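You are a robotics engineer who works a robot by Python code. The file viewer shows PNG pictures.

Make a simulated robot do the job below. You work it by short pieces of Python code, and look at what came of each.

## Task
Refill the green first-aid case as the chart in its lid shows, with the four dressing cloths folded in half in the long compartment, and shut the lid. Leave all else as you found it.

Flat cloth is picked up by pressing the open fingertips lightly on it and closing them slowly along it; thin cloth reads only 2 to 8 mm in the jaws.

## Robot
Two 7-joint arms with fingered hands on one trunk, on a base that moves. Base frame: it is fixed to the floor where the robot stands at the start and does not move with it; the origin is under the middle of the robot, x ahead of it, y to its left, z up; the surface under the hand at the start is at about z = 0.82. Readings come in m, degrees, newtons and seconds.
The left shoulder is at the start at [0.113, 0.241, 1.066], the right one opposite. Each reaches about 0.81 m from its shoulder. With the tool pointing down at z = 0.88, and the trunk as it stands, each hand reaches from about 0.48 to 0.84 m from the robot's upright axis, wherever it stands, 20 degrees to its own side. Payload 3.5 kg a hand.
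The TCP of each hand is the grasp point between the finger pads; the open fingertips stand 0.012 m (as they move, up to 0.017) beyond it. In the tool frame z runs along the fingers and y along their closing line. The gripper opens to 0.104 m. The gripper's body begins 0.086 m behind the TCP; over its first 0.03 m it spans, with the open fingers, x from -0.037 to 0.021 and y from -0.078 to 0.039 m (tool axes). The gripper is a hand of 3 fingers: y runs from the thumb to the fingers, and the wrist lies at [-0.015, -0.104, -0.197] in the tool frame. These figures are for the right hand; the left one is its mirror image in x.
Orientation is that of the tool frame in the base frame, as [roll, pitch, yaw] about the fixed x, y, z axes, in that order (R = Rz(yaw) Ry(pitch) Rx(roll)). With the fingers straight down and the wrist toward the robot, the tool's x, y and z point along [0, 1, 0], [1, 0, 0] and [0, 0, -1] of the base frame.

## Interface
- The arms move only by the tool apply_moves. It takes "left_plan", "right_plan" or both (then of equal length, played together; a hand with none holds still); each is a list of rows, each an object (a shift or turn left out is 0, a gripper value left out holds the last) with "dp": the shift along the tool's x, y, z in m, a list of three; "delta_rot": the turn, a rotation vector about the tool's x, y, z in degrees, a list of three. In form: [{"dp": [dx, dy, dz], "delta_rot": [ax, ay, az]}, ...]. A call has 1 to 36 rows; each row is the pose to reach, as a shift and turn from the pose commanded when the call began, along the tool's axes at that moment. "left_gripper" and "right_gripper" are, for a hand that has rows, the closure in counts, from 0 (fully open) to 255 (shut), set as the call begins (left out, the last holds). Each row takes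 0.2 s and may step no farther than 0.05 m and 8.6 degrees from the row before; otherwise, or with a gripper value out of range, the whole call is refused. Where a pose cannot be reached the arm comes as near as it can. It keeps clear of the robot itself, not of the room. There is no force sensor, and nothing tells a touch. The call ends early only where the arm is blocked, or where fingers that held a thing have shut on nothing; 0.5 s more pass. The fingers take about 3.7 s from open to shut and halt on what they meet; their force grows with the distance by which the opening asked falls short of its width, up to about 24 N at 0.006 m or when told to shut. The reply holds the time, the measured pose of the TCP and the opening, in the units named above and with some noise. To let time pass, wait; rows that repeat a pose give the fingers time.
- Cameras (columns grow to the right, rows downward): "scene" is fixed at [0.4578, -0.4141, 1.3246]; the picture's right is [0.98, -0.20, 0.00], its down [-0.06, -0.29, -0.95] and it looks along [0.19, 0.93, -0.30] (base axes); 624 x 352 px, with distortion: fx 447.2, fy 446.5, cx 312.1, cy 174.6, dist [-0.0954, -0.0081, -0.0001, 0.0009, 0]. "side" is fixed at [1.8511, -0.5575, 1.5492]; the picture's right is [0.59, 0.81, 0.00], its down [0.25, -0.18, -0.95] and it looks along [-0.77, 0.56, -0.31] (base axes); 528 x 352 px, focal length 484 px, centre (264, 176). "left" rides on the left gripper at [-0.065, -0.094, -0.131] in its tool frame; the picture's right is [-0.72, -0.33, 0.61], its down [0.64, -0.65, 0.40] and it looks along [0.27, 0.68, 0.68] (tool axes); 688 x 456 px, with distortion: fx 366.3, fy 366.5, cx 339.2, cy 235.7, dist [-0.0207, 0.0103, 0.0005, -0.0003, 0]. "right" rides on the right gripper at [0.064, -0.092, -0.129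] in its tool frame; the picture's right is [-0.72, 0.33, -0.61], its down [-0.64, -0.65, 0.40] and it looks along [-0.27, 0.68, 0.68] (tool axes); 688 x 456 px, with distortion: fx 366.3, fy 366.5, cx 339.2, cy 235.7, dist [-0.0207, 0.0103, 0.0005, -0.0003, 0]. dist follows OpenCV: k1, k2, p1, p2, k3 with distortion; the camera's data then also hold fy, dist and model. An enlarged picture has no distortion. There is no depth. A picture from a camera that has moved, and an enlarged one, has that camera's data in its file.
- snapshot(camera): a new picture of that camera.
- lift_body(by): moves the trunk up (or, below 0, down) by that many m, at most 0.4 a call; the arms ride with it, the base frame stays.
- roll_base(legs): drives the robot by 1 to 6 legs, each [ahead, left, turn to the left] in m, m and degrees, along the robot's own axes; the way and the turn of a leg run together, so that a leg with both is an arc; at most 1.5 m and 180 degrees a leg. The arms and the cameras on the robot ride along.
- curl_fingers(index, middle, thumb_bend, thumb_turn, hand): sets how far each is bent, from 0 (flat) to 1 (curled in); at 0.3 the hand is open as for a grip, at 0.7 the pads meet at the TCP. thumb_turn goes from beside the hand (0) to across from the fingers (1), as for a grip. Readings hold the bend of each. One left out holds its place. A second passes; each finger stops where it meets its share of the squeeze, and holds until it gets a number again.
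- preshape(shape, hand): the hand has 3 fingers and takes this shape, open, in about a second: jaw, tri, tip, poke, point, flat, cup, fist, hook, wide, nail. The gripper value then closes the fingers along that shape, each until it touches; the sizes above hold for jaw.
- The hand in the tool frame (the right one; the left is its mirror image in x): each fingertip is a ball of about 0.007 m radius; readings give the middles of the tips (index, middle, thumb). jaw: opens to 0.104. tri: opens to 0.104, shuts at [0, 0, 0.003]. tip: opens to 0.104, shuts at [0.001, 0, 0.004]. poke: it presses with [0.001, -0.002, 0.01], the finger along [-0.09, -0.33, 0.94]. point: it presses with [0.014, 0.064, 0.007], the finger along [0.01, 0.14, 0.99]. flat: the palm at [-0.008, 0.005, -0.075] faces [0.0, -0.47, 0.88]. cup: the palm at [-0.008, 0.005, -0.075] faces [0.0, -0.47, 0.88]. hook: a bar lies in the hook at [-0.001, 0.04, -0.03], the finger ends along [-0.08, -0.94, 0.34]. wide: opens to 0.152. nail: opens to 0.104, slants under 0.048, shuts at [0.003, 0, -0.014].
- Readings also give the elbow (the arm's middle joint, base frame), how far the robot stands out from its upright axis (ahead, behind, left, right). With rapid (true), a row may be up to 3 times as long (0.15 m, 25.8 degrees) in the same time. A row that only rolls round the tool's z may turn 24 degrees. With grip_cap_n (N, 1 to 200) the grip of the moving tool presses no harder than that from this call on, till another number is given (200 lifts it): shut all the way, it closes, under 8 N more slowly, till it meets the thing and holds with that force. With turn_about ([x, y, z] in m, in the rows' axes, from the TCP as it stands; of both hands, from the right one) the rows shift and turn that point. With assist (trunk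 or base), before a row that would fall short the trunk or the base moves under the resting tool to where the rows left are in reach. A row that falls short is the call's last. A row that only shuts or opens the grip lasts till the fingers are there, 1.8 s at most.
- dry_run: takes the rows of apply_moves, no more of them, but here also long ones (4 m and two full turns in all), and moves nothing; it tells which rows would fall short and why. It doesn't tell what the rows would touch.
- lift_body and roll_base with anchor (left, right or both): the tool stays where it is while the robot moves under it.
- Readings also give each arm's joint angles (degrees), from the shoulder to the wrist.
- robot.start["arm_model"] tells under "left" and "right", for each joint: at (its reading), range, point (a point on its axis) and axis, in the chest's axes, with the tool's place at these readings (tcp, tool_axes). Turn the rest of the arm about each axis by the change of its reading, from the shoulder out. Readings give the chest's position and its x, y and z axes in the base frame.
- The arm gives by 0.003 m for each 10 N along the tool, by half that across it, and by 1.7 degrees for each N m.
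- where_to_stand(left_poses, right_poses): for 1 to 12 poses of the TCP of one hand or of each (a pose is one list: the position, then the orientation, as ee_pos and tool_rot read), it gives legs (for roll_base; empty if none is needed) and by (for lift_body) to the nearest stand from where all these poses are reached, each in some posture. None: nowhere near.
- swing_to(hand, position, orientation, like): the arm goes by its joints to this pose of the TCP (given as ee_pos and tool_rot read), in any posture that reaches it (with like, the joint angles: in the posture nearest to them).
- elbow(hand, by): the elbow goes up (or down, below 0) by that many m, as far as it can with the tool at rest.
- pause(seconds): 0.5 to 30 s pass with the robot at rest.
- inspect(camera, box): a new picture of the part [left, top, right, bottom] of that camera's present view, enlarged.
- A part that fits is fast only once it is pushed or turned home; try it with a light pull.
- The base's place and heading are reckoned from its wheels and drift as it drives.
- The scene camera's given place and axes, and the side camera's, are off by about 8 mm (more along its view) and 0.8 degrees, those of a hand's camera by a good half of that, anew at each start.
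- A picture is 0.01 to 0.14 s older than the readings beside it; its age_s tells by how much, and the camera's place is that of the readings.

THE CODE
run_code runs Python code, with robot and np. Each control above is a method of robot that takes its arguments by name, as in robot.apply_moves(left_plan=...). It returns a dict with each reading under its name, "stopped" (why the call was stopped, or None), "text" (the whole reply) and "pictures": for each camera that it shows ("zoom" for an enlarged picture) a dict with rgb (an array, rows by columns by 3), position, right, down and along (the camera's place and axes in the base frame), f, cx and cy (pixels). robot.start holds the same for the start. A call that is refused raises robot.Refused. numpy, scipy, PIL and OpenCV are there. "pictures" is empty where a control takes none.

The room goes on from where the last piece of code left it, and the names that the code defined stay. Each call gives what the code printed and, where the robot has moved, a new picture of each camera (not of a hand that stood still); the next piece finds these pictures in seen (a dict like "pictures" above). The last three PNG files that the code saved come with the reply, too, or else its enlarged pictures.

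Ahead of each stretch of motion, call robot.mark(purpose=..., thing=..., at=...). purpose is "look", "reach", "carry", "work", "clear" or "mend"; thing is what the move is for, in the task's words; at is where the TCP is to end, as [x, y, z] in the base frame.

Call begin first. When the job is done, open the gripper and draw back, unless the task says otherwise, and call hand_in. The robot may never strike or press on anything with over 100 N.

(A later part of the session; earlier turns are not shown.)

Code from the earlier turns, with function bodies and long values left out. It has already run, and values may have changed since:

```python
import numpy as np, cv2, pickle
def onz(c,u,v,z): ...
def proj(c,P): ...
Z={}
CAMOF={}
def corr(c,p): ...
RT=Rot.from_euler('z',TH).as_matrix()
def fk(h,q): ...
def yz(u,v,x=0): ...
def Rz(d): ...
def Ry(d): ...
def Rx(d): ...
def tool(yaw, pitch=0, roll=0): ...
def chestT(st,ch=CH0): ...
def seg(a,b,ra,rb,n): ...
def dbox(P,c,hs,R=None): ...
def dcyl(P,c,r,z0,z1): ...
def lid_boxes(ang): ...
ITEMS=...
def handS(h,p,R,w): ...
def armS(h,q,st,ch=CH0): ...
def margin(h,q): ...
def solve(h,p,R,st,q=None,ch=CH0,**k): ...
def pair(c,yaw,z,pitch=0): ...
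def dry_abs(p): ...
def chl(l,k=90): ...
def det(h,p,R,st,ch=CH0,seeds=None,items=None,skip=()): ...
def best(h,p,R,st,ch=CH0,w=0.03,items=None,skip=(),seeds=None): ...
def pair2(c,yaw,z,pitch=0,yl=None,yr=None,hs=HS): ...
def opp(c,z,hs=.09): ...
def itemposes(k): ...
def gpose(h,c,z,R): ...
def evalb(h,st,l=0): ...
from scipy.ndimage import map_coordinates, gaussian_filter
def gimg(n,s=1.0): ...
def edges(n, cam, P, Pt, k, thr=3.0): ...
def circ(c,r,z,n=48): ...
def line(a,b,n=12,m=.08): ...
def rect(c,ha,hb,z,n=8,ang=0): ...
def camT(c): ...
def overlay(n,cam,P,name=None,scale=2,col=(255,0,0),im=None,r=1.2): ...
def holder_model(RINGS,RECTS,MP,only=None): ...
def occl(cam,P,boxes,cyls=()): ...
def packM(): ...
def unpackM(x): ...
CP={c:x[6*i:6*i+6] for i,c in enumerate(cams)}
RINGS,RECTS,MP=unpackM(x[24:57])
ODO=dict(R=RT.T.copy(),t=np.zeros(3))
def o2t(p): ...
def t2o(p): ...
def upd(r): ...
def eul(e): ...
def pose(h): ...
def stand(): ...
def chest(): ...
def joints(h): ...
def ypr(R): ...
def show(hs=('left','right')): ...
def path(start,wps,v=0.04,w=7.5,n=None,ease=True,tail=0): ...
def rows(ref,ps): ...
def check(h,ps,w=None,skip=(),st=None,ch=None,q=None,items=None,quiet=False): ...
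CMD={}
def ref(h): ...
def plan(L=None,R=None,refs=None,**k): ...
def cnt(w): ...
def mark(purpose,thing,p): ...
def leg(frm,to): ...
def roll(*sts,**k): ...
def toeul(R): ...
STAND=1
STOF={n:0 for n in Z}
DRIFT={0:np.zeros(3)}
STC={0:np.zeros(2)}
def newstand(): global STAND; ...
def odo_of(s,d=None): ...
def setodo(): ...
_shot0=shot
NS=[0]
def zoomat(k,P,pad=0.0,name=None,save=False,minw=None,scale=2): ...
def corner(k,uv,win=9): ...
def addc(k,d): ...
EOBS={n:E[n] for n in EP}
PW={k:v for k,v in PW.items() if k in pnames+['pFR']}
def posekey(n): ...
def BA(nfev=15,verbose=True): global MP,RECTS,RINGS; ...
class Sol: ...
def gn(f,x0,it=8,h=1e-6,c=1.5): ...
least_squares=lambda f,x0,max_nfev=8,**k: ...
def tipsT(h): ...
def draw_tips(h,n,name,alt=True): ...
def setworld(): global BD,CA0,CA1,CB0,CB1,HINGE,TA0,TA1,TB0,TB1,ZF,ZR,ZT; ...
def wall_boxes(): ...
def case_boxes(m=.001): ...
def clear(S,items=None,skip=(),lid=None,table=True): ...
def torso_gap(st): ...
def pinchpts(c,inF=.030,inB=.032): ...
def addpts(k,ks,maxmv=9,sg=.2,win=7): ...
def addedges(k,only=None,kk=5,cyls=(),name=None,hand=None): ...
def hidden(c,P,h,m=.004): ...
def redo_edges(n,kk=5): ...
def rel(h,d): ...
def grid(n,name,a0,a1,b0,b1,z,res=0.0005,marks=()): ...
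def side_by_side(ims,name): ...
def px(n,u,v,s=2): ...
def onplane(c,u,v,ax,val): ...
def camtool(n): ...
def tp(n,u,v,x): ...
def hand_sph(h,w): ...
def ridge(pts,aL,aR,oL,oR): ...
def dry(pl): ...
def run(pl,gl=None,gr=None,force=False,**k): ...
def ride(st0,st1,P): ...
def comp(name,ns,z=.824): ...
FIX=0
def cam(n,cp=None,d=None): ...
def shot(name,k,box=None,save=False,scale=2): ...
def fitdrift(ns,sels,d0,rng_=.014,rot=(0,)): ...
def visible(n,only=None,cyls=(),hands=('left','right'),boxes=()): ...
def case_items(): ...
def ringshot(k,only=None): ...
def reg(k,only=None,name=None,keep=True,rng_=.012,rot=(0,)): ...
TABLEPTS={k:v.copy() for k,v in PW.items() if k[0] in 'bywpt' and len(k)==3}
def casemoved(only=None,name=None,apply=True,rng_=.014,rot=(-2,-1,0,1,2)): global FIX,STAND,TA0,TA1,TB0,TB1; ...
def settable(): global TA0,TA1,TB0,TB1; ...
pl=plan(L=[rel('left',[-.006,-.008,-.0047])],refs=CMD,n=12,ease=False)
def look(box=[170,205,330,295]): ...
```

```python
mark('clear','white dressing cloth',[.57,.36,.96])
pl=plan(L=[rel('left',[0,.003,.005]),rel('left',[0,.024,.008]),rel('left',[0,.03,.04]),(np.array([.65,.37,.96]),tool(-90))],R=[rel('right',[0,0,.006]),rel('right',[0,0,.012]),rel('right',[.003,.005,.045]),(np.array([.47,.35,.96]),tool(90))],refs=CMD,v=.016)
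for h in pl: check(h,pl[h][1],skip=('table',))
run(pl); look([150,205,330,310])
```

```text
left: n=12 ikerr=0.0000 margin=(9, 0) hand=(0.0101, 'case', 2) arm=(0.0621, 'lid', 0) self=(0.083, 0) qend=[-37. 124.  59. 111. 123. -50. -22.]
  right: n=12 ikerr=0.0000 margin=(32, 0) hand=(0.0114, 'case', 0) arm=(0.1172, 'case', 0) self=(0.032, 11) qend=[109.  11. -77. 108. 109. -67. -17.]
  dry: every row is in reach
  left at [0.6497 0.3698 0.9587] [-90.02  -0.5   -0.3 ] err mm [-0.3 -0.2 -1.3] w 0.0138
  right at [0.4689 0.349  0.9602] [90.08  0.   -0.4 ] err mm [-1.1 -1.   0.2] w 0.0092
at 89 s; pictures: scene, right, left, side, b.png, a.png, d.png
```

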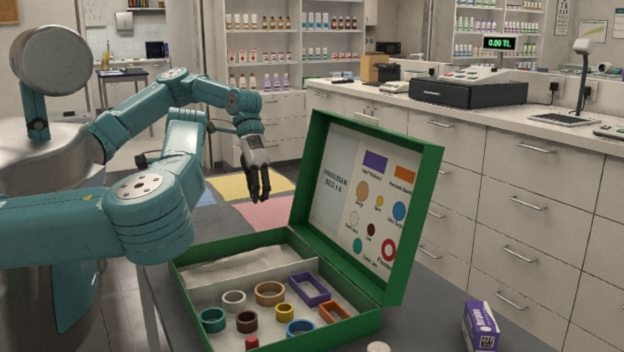

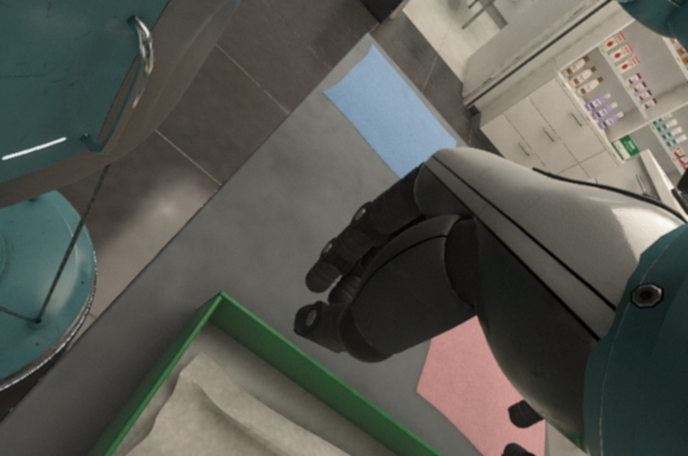

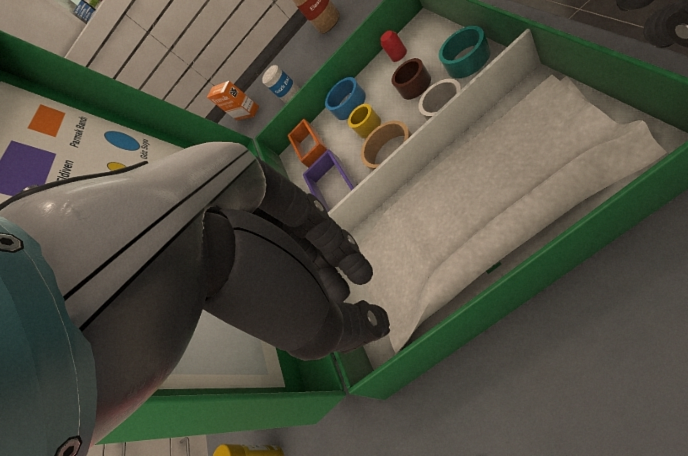

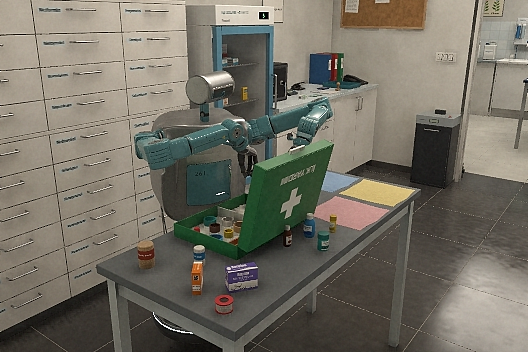

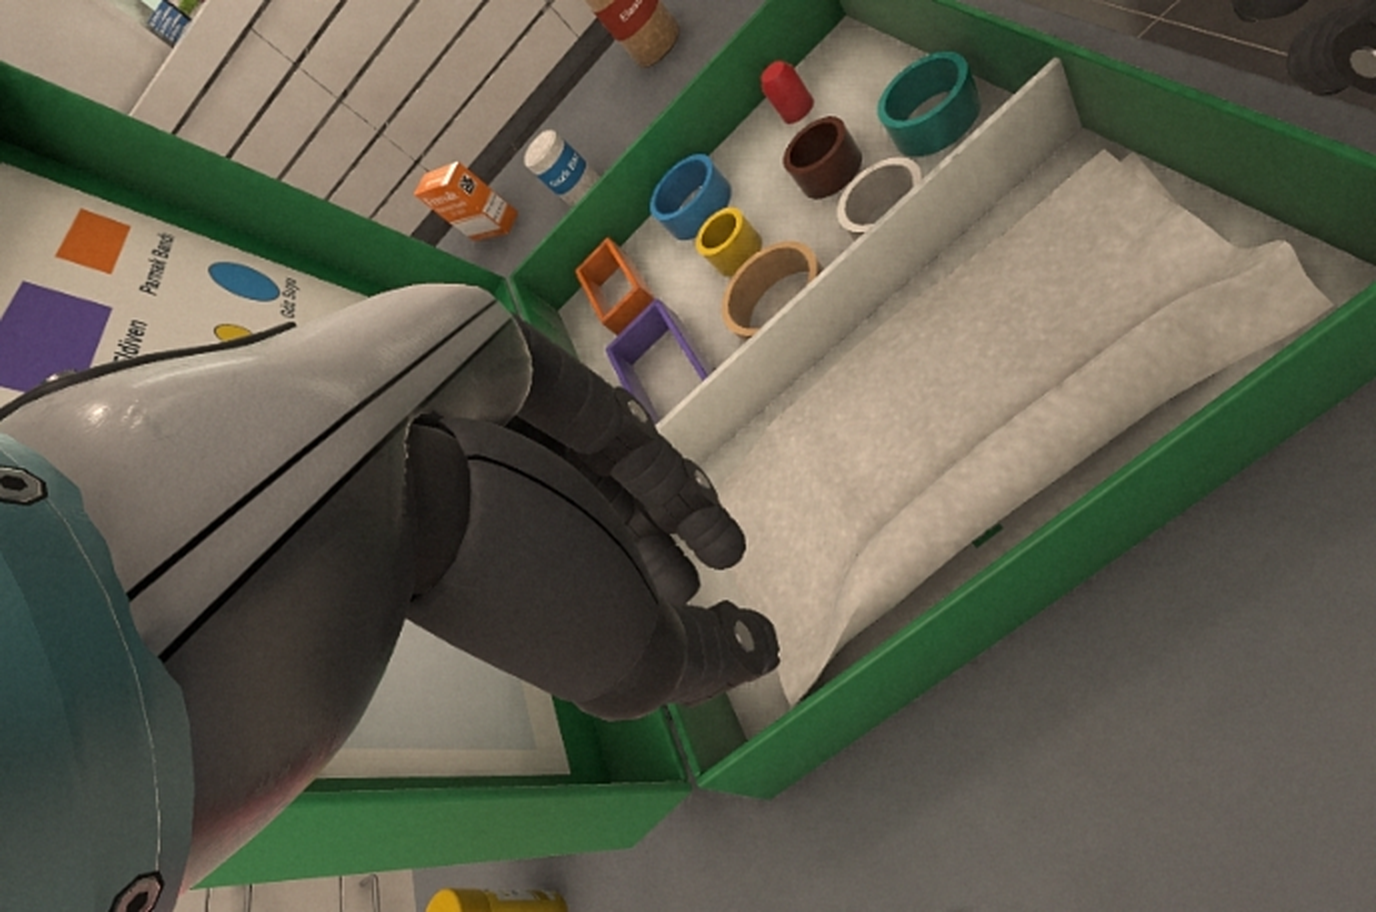

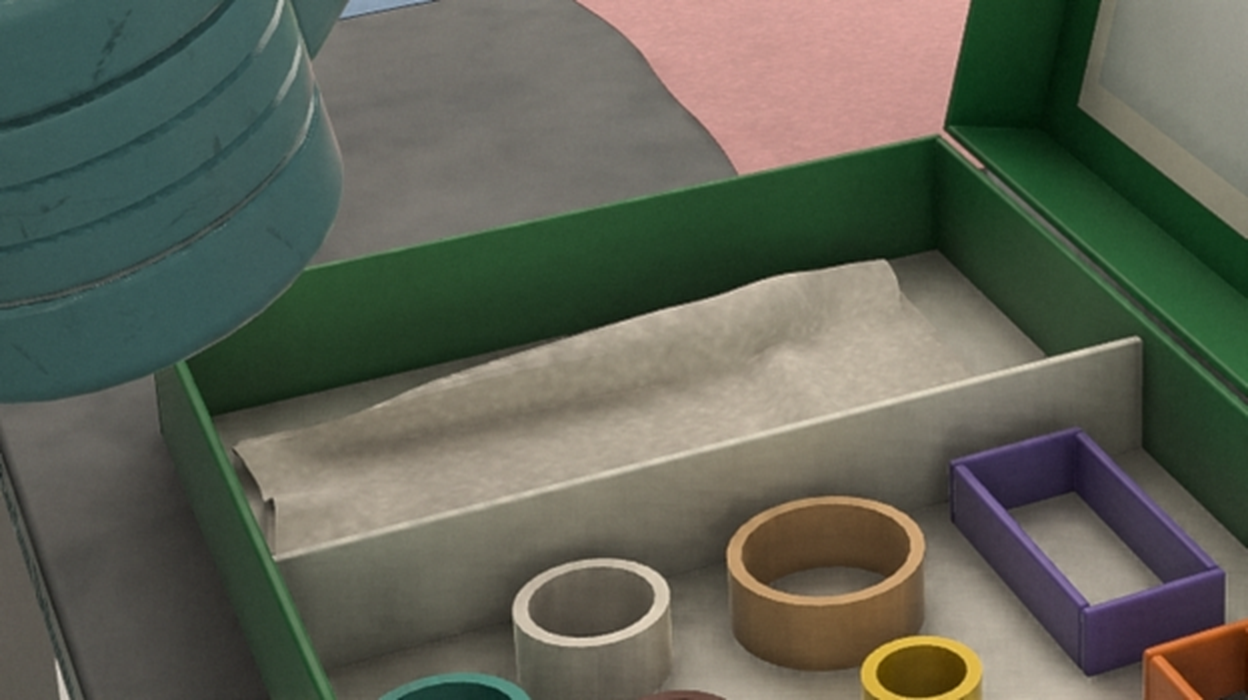

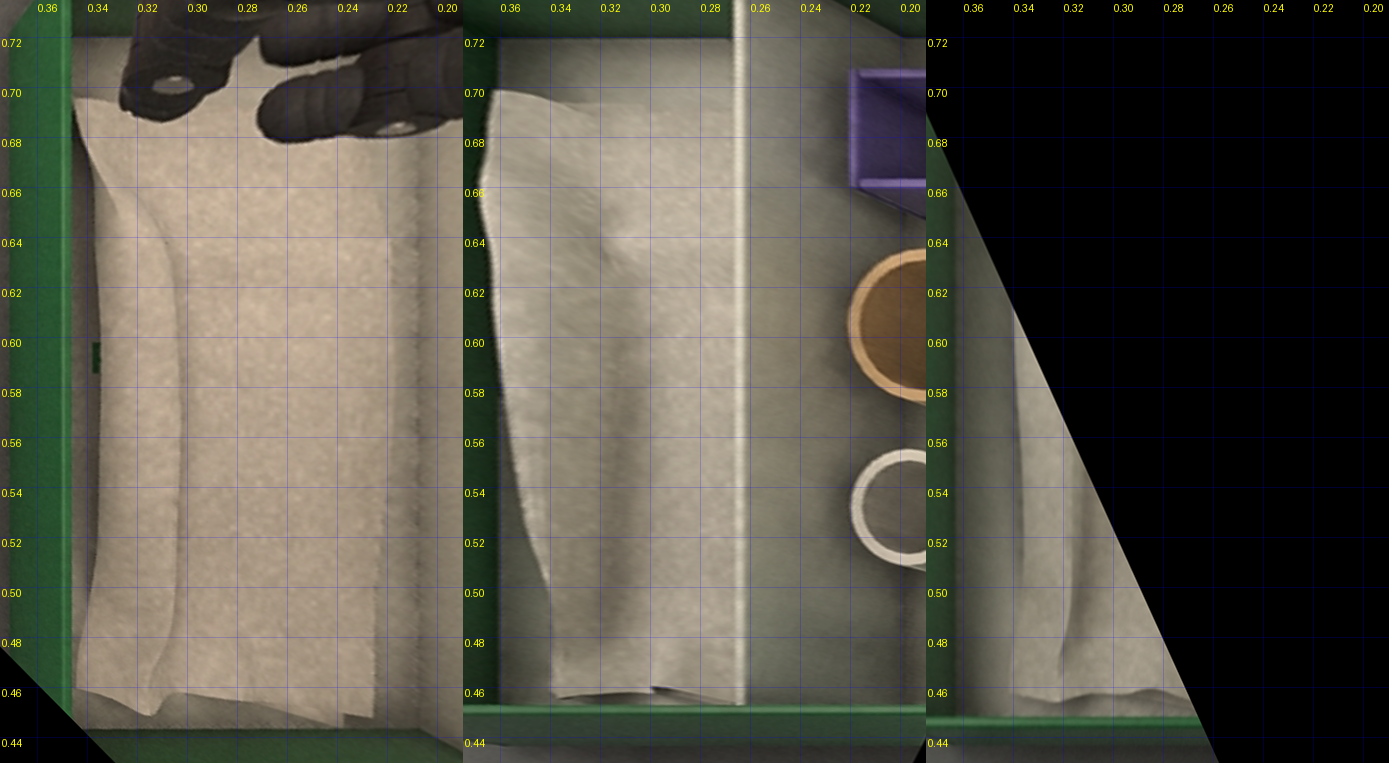

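```python
def tablebox():
    Q=TABLEPTS; c=(Q['tFL']+Q['tFR']+Q['tBL']+Q['tBR'])/4; e=Q['tFL']-Q['tFR']+Q['tBL']-Q['tBR']; R=Rz(np.degrees(np.arctan2(-e[0],e[1])))
    return c,np.array([np.linalg.norm(Q['tBL']-Q['tFL'])/2,np.linalg.norm(e)/4]),R
def torso_gap(st,fr=0.0):
    tc,th_,R=tablebox(); c=np.array([[.115+fr,.14],[.115+fr,-.14],[-.05,.14],[-.05,-.14],[.125+fr,0]]); P=c@Rz(st[2])[:2,:2].T+np.array(st[:2])
    g=(dbox(np.c_[P,np.full(5,tc[2])],tc,np.r_[th_,.05],R)-.05).min()
    legs=np.array([(tc+R@np.array([sa*(th_[0]-.045),sb*(th_[1]-.045),0]))[:2] for sa in(1,-1) for sb in(1,-1)])
    return round(min(g,(np.linalg.norm(legs-np.array(st[:2]),axis=1)-.25-.03).min()),3)
def pinchpts(c,inF=.032,inB=.036):
    Q=TABLEPTS; f=(Q[c+'FL']+Q[c+'FR'])/2; b=(Q[c+'BL']+Q[c+'BR'])/2; d=(b-f)/np.linalg.norm(b-f)
    return (b-d*(inB+.002))[:2],(f+d*(inF-.002))[:2],np.degrees(np.arctan2(d[1],d[0]))
for c in'bpy': print(c,pinchpts(c),[TABLEPTS[c+k][:2] for k in('FL','FR','BL','BR')])
def swingsim(h,q0,q1,st,w=.05,items=None):
    cp_,cR_=chestT(st,chest()); o=[]
    for t in np.linspace(0,1,9):
        q=q0*(1-t)+q1*t; p,R,Pj,_=fk(h,q); p=cR_@p+cp_; R=cR_@R; S,sd=armS(h,q,st,chest()); print('  ',round(t,2),p.round(3),R[:,2].round(2),clear(handS(h,p,R,w),items),clear(S,items),round(sd,3))
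pl_,pr_,ang=pinchpts('b')
for SB in((.09,.82,-20),(.08,.80,-18),(.10,.84,-22)):
    print(SB,torso_gap(SB),[ride(stand(),SB,pose(h))[0] for h in('left','right')])
    for z in(.83,1.0): print('  ',det('left',np.r_[pl_,z],tool(-90+ang),SB),'\n  ',det('right',np.r_[pr_,z],tool(90+ang),SB))
SB=(.09,.82,-20); qe=best('left',np.r_[pl_,.95],tool(-90+ang),SB)[1]; print(np.degrees(qe).round(0)); swingsim('left',joints('left'),qe,SB)
```

```text
b (array([0.6145, 0.8394]), array([0.4306, 0.8458]), np.float64(-2.001675384364849)) [array([0.4033, 0.9722]), array([0.3979, 0.7215]), array([0.6552, 0.9626]), array([0.6497, 0.7135])]
p (array([0.8933, 0.5531]), array([0.7094, 0.5587]), np.float64(-1.7502045294144601)) [array([0.6818, 0.6845]), array([0.677 , 0.4347]), array([0.9343, 0.6765]), array([0.9283, 0.4273])]
y (array([0.8896, 0.846 ]), array([0.7055, 0.8452]), np.float64(0.22780298245646644)) [array([0.674 , 0.9698]), array([0.677 , 0.7204]), array([0.926 , 0.9711]), array([0.9292, 0.7212])]
(0.09, 0.82, -20) 0.082 [array([0.6246, 0.8201, 0.9587]), array([0.446 , 0.7857, 0.9602])]
   [ 94  64 -84 114  99 -54 -27] m=30 self=0.104 env=(0.1678, 'table') d=0.36 
   [ 94   3 -88 110  81 -58  -2] m=26 self=0.022 env=(0.1179, 'case') d=0.38
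   [110  60 -71 109 113 -76 -19] m=35 self=0.099 env=(0.2084, 'table') d=0.38 
   [124   3 -81 105 113 -57  -5] m=26 self=0.014 env=(0.2624, 'case') d=0.40
(0.08, 0.8, -18) 0.098 [array([0.6143, 0.8188, 0.9587]), array([0.437 , 0.7782, 0.9602])]
   [ 93  63 -83 111 102 -56 -32] m=33 self=0.103 env=(0.1674, 'table') d=0.38 
   [ 94   1 -88 108  80 -58  -1] m=24 self=0.019 env=(0.1174, 'case') d=0.39
   [110  58 -71 106 114 -78 -23] m=37 self=0.098 env=(0.2106, 'table') d=0.40 
   [123   2 -81 102 112 -58  -4] m=25 self=0.011 env=(0.2606, 'case') d=0.41
(0.1, 0.84, -22) 0.066 [array([0.6343, 0.8214, 0.9587]), array([0.4546, 0.7933, 0.9602])]
   [ 94  65 -84 118  96 -53 -21] m=26 self=0.104 env=(0.1678, 'table') d=0.35 
   [ 93   5 -88 113  82 -59  -3] m=28 self=0.025 env=(0.1191, 'case') d=0.37
   [110  60 -71 112 112 -75 -15] m=32 self=0.100 env=(0.208, 'table') d=0.37 
   [124   5 -81 107 115 -57  -6] m=28 self=0.017 env=(0.2641, 'case') d=0.39
[105.  62. -74. 113. 109. -70. -21.]
   0.0 [0.625 0.82  0.959] [-0.    0.01 -1.  ] (0.1298, 'table') (0.2157, 'table') 0.094
   0.12 [0.66  0.902 0.977] [ 0.05  0.05 -1.  ] (0.1463, 'table') (0.2157, 'table') 0.104
   0.25 [0.67  0.967 0.983] [ 0.06  0.02 -1.  ] (0.1531, 'table') (0.2157, 'table') 0.112
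   0.38 [0.668 1.002 0.973] [ 0.03 -0.05 -1.  ] (0.1459, 'table') (0.2157, 'table') 0.117
   0.5 [0.661 1.001 0.957] [-0.01 -0.13 -0.99] (0.1284, 'table') (0.2157, 'table') 0.12
   0.62 [0.653 0.971 0.943] [-0.05 -0.19 -0.98] (0.1097, 'table') (0.2114, 'table') 0.119
   0.75 [0.643 0.924 0.939] [-0.08 -0.2  -0.98] (0.1051, 'table') (0.2051, 'table') 0.116
   0.88 [0.628 0.876 0.943] [-0.07 -0.13 -0.99] (0.1103, 'table') (0.203, 'table') 0.11
   1.0 [0.615 0.842 0.95 ] [ 0. -0. -1.] (0.1208, 'table') (0.2061, 'table') 0.102
at 89 s; pictures: none, as the robot has not moved
```

```python
mark('reach','blue dressing cloth',np.r_[(pl_+pr_)/2,.83])
roll(SB); newstand()
def swing(h,p,R,like):
    upd(robot.swing_to(hand=h,position=t2o(p).round(4).tolist(),orientation=toeul(R),like=np.degrees(like).round(1).tolist())); CMD.pop(h,None)
swing('left',np.r_[pl_,.945],tool(-90+ang,1),qe); show(['left'])
shot('full_left','left'); shot('full_right','right'); shot('b','left',None,True); shot('c','right',None,True)
mk=[TABLEPTS['b'+k] for k in('FL','FR','BL','BR')]+[TABLEPTS['y'+k] for k in('FL','FR','BL','BR')]+[TABLEPTS['p'+k] for k in('FL','FR','BL','BR')]
side_by_side([grid(x,None,.37,.72,.66,1.0,.818,marks=mk) for x in('b','c')],'d.png')
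```

```text
[[-0.1793, 0.3698, 4.32]] -> [  0.0848   0.8186 -19.9205]
t 96.6 stand [  0.0847   0.819  -19.9205] chest [0.0933 0.0022 1.0703]
  left [0.6141 0.8396 0.9452] [-91.92   0.7   -0.1 ] w 0.0138 q [101.3, 61.7, -70.4, 112.0, 108.2, -70.5, -21.7] tips [[-0.0058, 0.0137, 0.004], [0.0105, 0.0139, 0.0035], [-0.0002, -0.0148, 0.0023]]
at 97 s; pictures: scene, right, left, side, b.png, c.png, d.png
```

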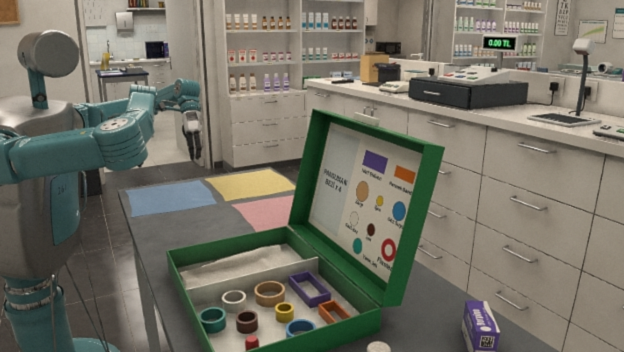

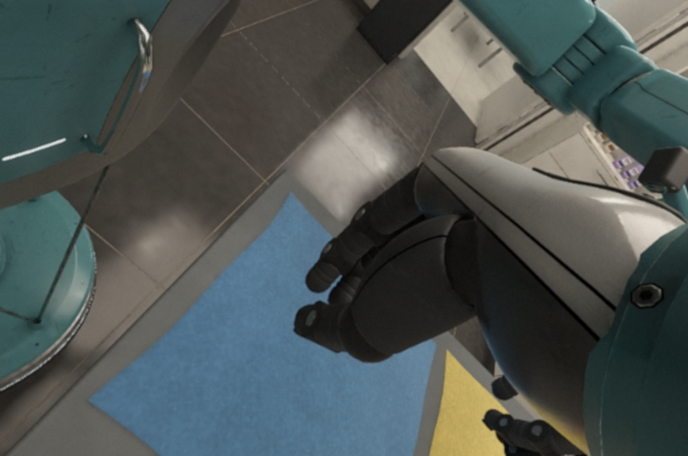

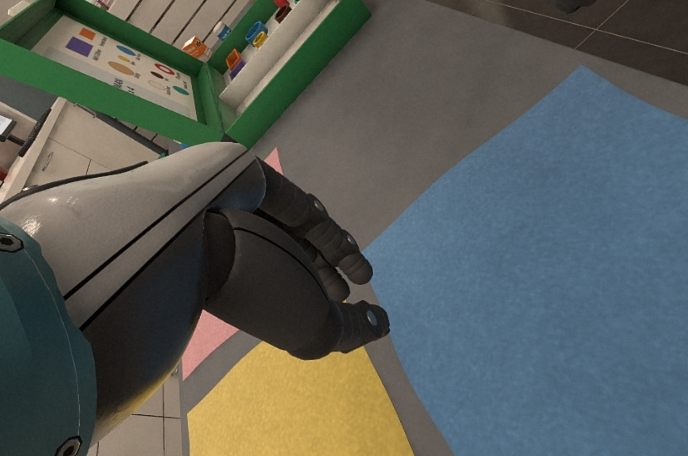

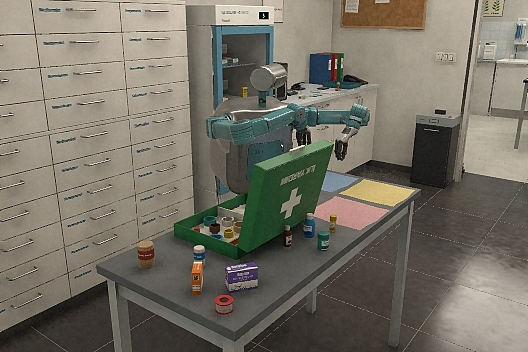

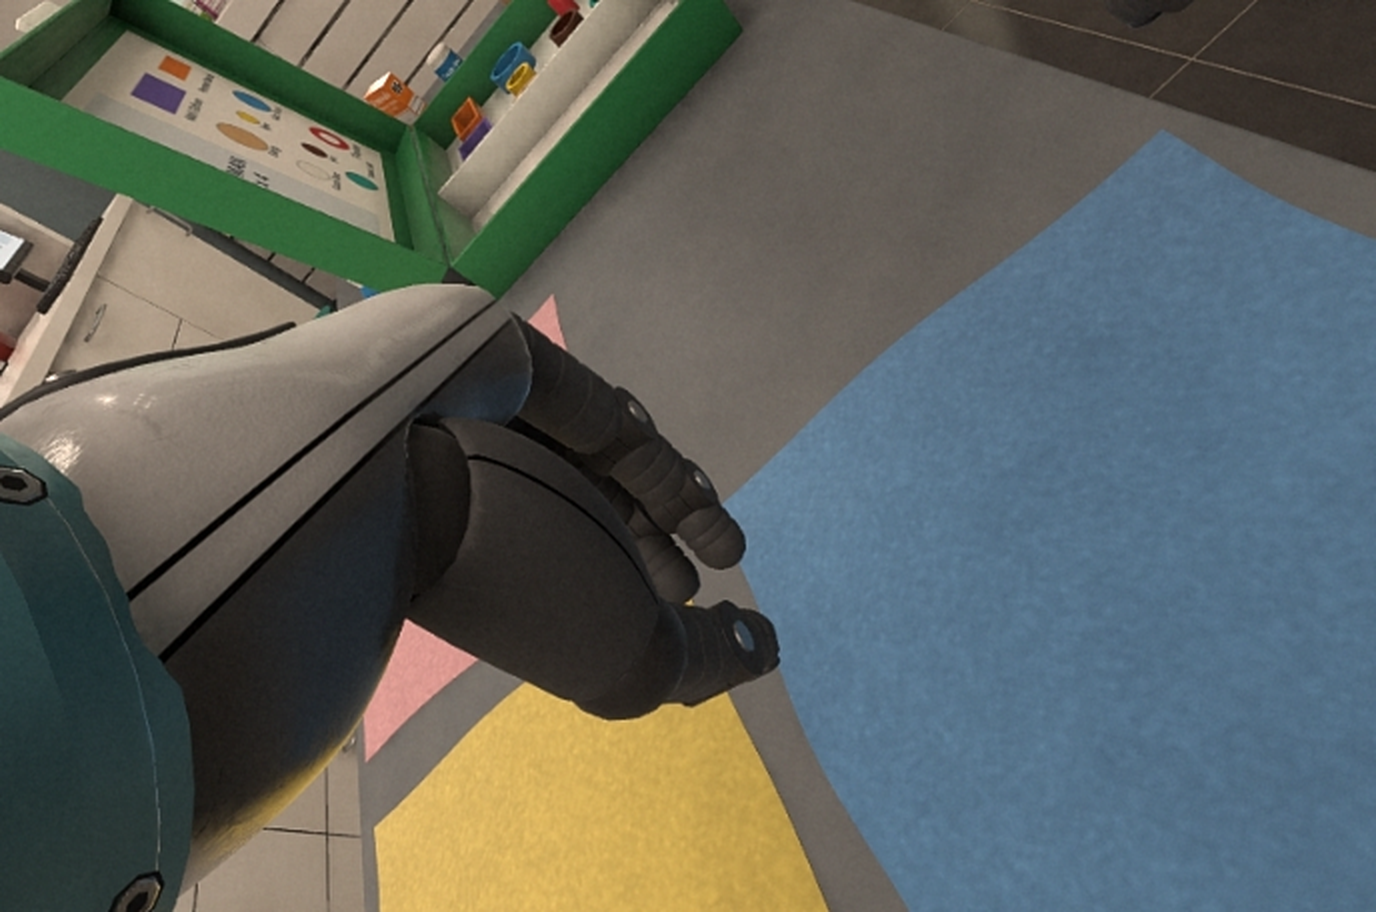

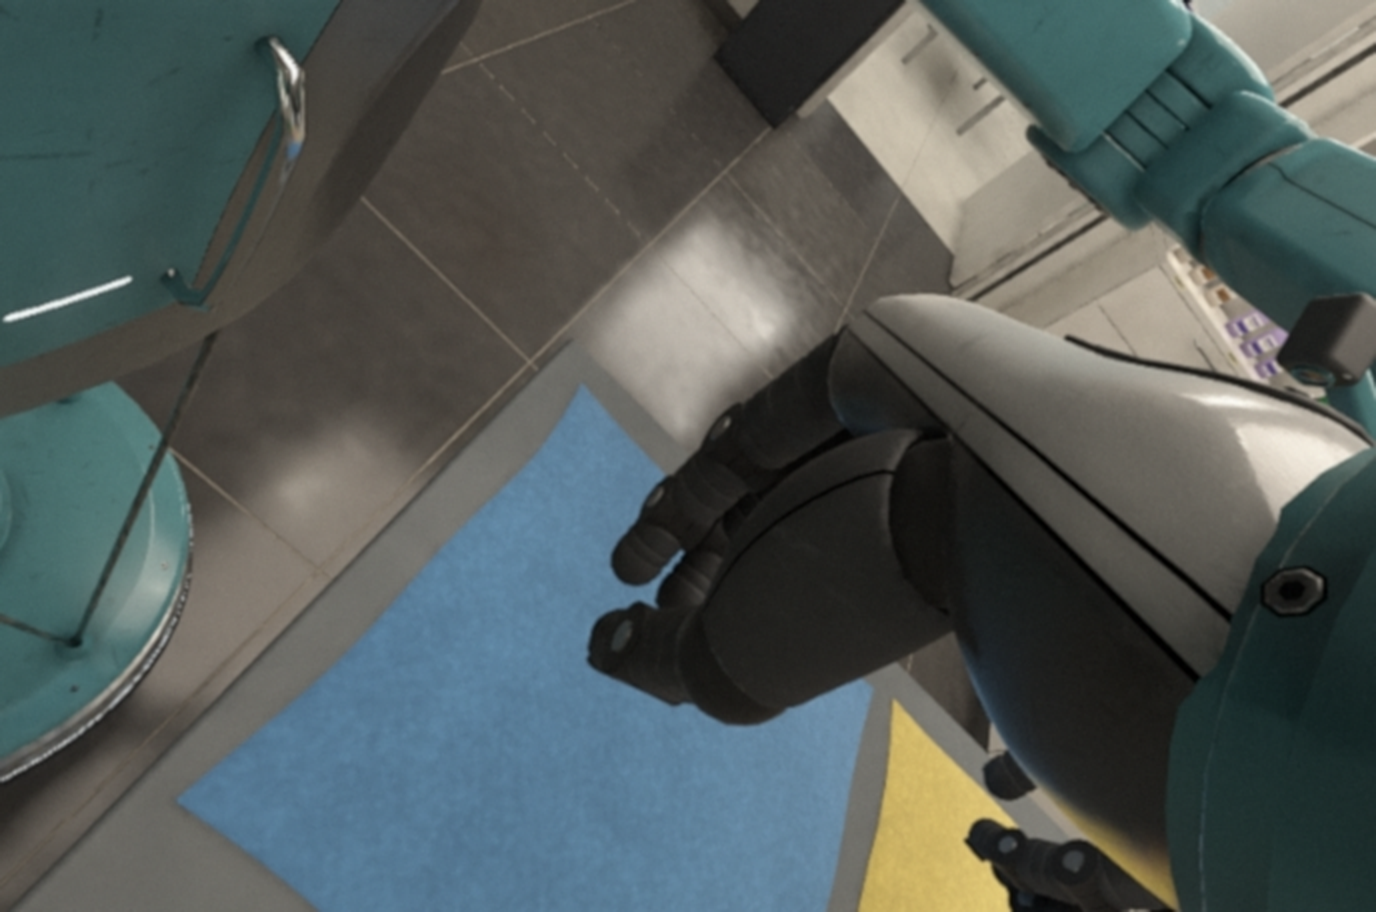

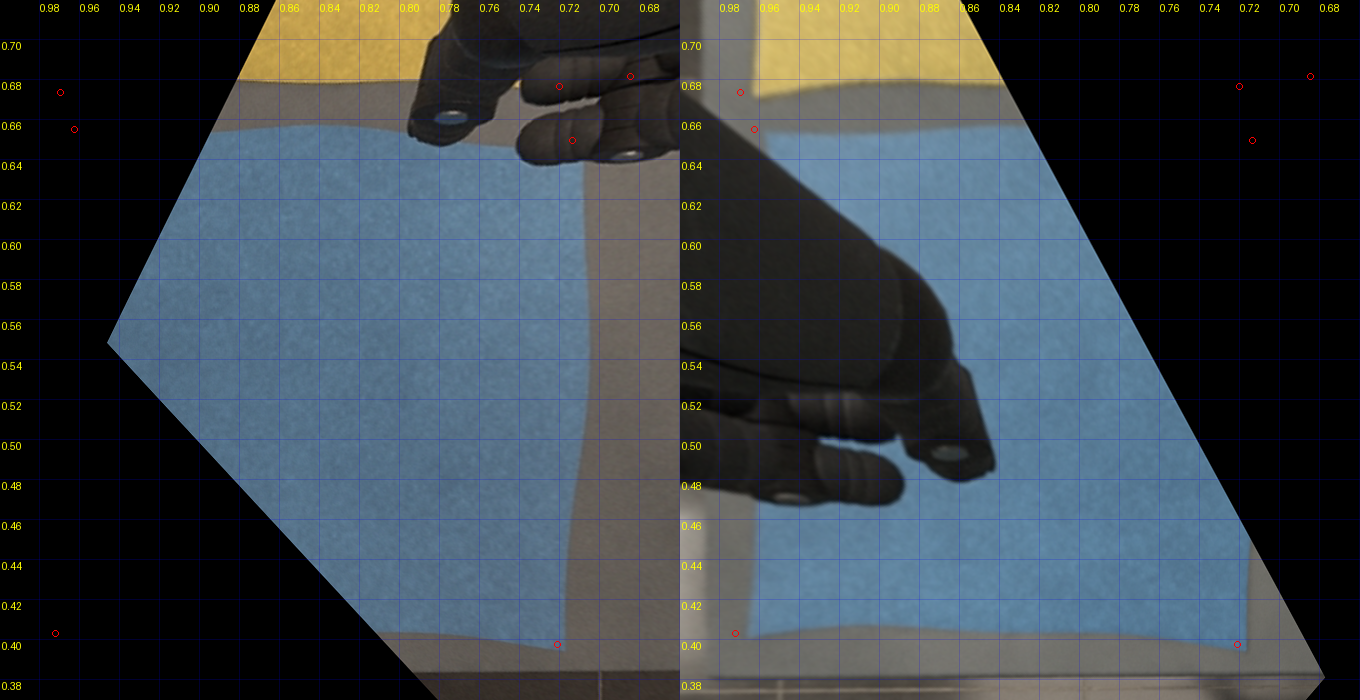

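```python
def regpts(obs):
    O=[]
    for k,ks in obs.items():
        for nm,uv in ks.items():
            n,c,mv=corner(k,uv,7); O.append((n,nm,c)); print(' ',k,nm,'moved',round(mv,1),((onz(cam(n),*c,TABLEPTS[nm][2])-TABLEPTS[nm])*1e3).round(1))
    d0=DRIFT[STAND].copy(); s=gn(lambda x:np.concatenate([(onz(cam(n,None,x),*c,TABLEPTS[nm][2])-TABLEPTS[nm])[:2]/.001 for n,nm,c in O]+[(x-d0)/[.01,.01,.006]]),d0)
    DRIFT[STAND]=s.x; setodo(); print('drift',((s.x-d0)*[1e3,1e3,57.3]).round(1),'res',s.fun[:-3].round(1))
regpts({'right':dict(bFR=(88,400),bFL=(291,192),yFL=(446,350)),'left':dict(bFR=(581,64),pFR=(276,147))})
def touch(pl_,pr_,ang,z=.8315,w=.05):
    RL,RR=tool(-90+ang,1.0),tool(90+ang,.6)
    pl=plan(L=[(np.r_[pl_,z+.03],RL),(np.r_[pl_,z+.012],RL)],R=[(np.r_[pr_,z+.03],RR),(np.r_[pr_,z+.012],RR)],v=.022)
    for h in pl: check(h,pl[h][1],w=w,skip=('table',))
    run(pl,cnt(w),cnt(w))
    pl=plan(L=[(np.r_[pl_,z],RL)],R=[(np.r_[pr_,z],RR)],n=3); run(pl); show()
touch(pl_,pr_,ang)
```

```text
right bFR moved 4.1 [-3.1 -4.7  0. ]
  right bFL moved 3.0 [-1.6 -5.9  0. ]
  right yFL moved 5.3 [-2.  -6.2  0. ]
  left bFR moved 0.9 [-3.1 -3.4  0. ]
  left pFR moved 0.8 [-5.5 -4.7  0. ]
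drift [2.7 2.6 0.3] res [ 0.2 -0.4  0.3 -1.5 -0.1 -0.3  0.1  0.9 -0.7  1.2]
  left: n=8 ikerr=0.0000 margin=(30, 2) hand=(0.4215, 'case', 7) arm=(0.5525, 'lid', 7) self=(0.102, 0) qend=[ 89.  62. -75. 114.  99. -58. -26.]
  right: n=8 ikerr=0.0000 margin=(27, 5) hand=(0.3579, 'case', 7) arm=(0.1507, 'case', 7) self=(0.022, 4) qend=[102.   4. -92. 111.  87. -51.  -1.]
  dry: every row is in reach
  left at [0.615  0.8389 0.8429] [-92.    1.4  -0.1] err mm [ 0.5 -0.5 -0.6] w 0.0499
  right at [0.431  0.8459 0.8434] [88.   0.4 -0. ] err mm [ 0.5  0.1 -0.1] w 0.0497
  dry: every row is in reach
  left at [0.6144 0.8391 0.8328] [-92.    0.9   0.3] err mm [-0.1 -0.2  1.3] w 0.0501
  right at [0.4303 0.8463 0.8318] [88.   0.5  0. ] err mm [-0.3  0.5  0.3] w 0.0497
t 99.4 stand [  0.0874   0.8216 -19.6017] chest [0.0923 0.0022 1.072 ]
  left [0.6144 0.8391 0.8328] [-92.    0.9   0.3] w 0.0501 q [87.0, 62.2, -75.4, 113.6, 97.6, -57.1, -26.6] tips [[-0.006, 0.0316, 0.0038], [0.011, 0.0319, 0.004], [-0.0007, -0.0327, 0.0031]]
  right [0.4303 0.8463 0.8318] [88.   0.5  0. ] w 0.0497 q [102.7, 4.1, -95.5, 110.7, 86.5, -48.1, -1.2] tips [[0.0057, 0.0326, 0.0043], [-0.0099, 0.0316, 0.0041], [-0.0006, -0.0334, 0.0029]]
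at 99 s; pictures: scene, right, left, side, 272_zoom.png, 274_zoom.png, 276_zoom.png
```

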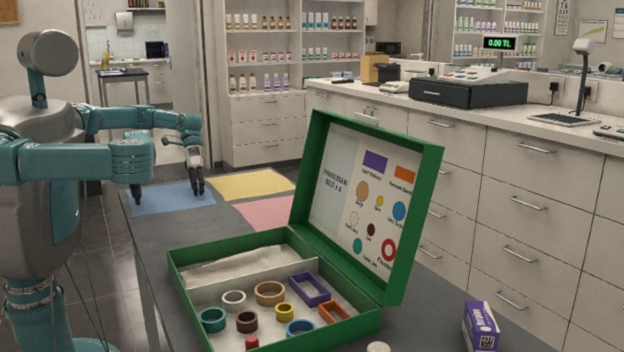

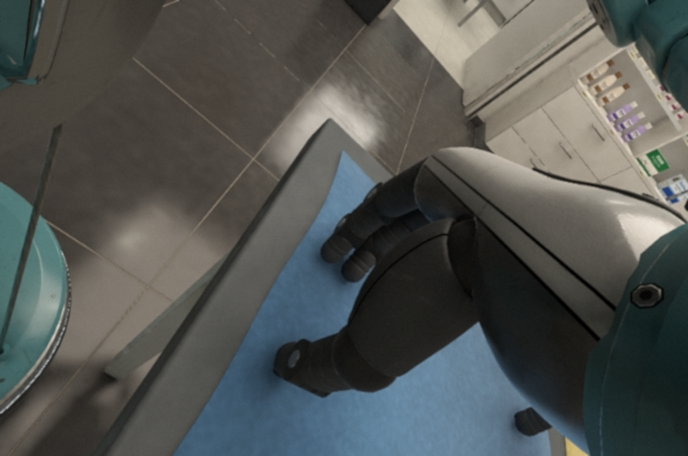

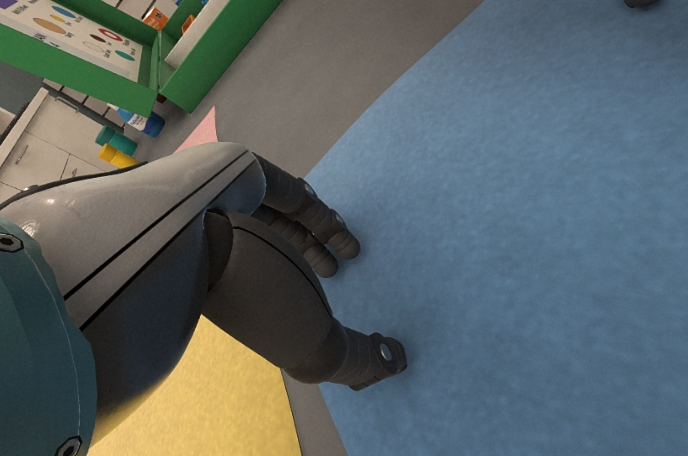

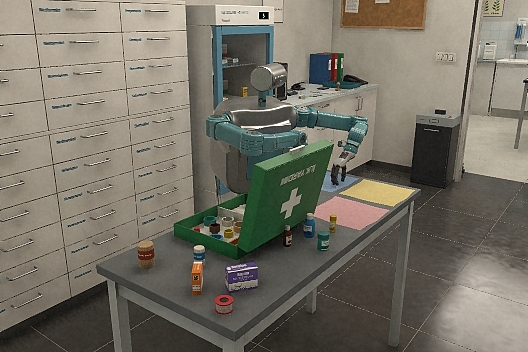

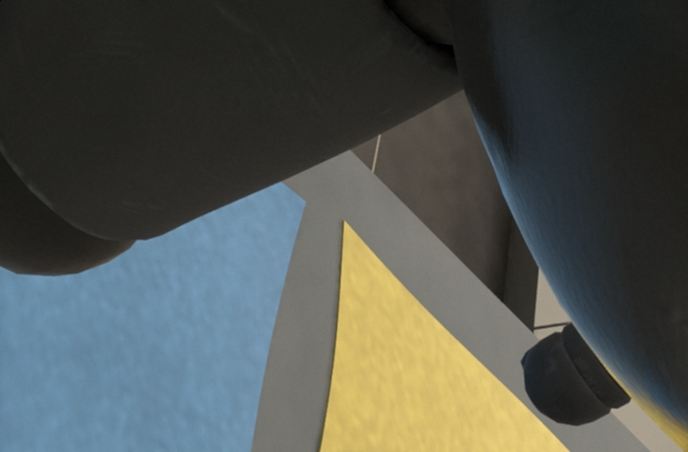

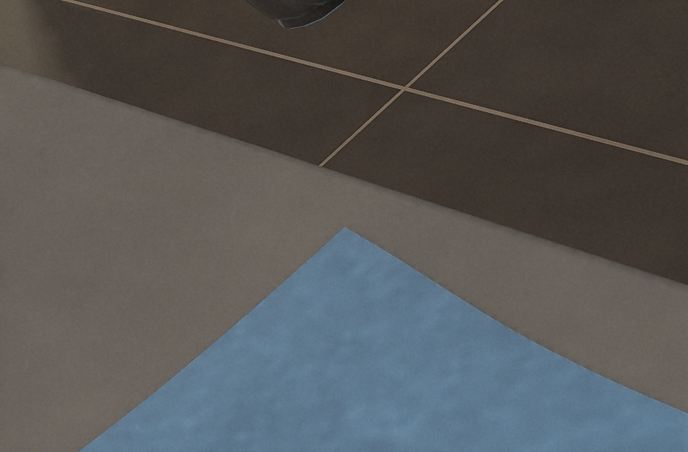

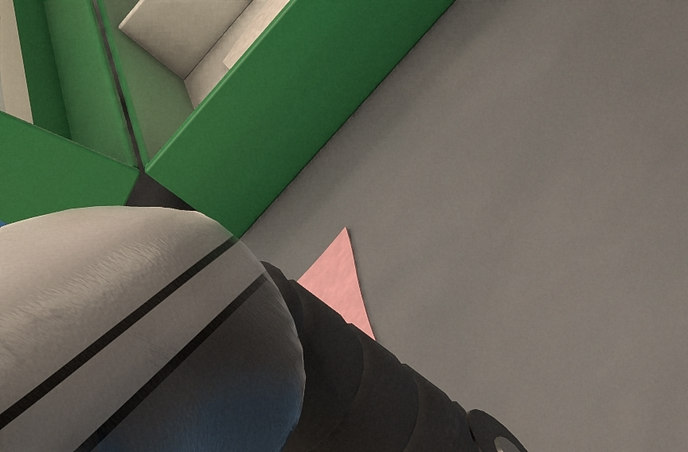

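```python
mark('work','blue dressing cloth',np.r_[(pl_+pr_)/2,.831])
run(plan(L=[rel('left',[0,0,0])],R=[rel('right',[0,0,-.001])],refs=CMD,n=1,tail=8),250,250); show()
def lookp(a0,b0):
    shot('b','left',None,True); shot('c','right',None,True); zoomat('scene',np.r_[tipsT('left'),tipsT('right')]-[0,0,.01],30,'a',True)
lookp(0,0)
```

```text
dry: every row is in reach
  left at [0.6141 0.8394 0.8328] [-92.    0.9   0.2] err mm [-0.3  0.1  1.3] w 0.0016
  right at [0.4299 0.8471 0.8359] [88.   0.8 -0.3] err mm [-0.7  1.3  5.4] w 0.0
t 103.9 stand [  0.0874   0.8216 -19.6017] chest [0.0919 0.0022 1.072 ]
  left [0.6141 0.8394 0.8328] [-92.    0.9   0.2] w 0.0016 q [87.0, 62.2, -75.4, 113.6, 97.7, -57.1, -26.7] tips [[-0.0056, 0.0085, 0.0026], [0.0114, 0.0074, 0.004], [-0.0004, -0.0089, 0.0028]]
  right [0.4299 0.8471 0.8359] [88.   0.8 -0.3] w 0.0 q [103.1, 4.2, -95.1, 111.1, 86.5, -48.1, -0.9] tips [[0.0063, 0.0007, 0.0038], [-0.0108, -0.0003, 0.0038], [-0.0019, -0.0089, 0.0017]]
at 104 s; pictures: scene, right, left, side, b.png, c.png, a.png
```

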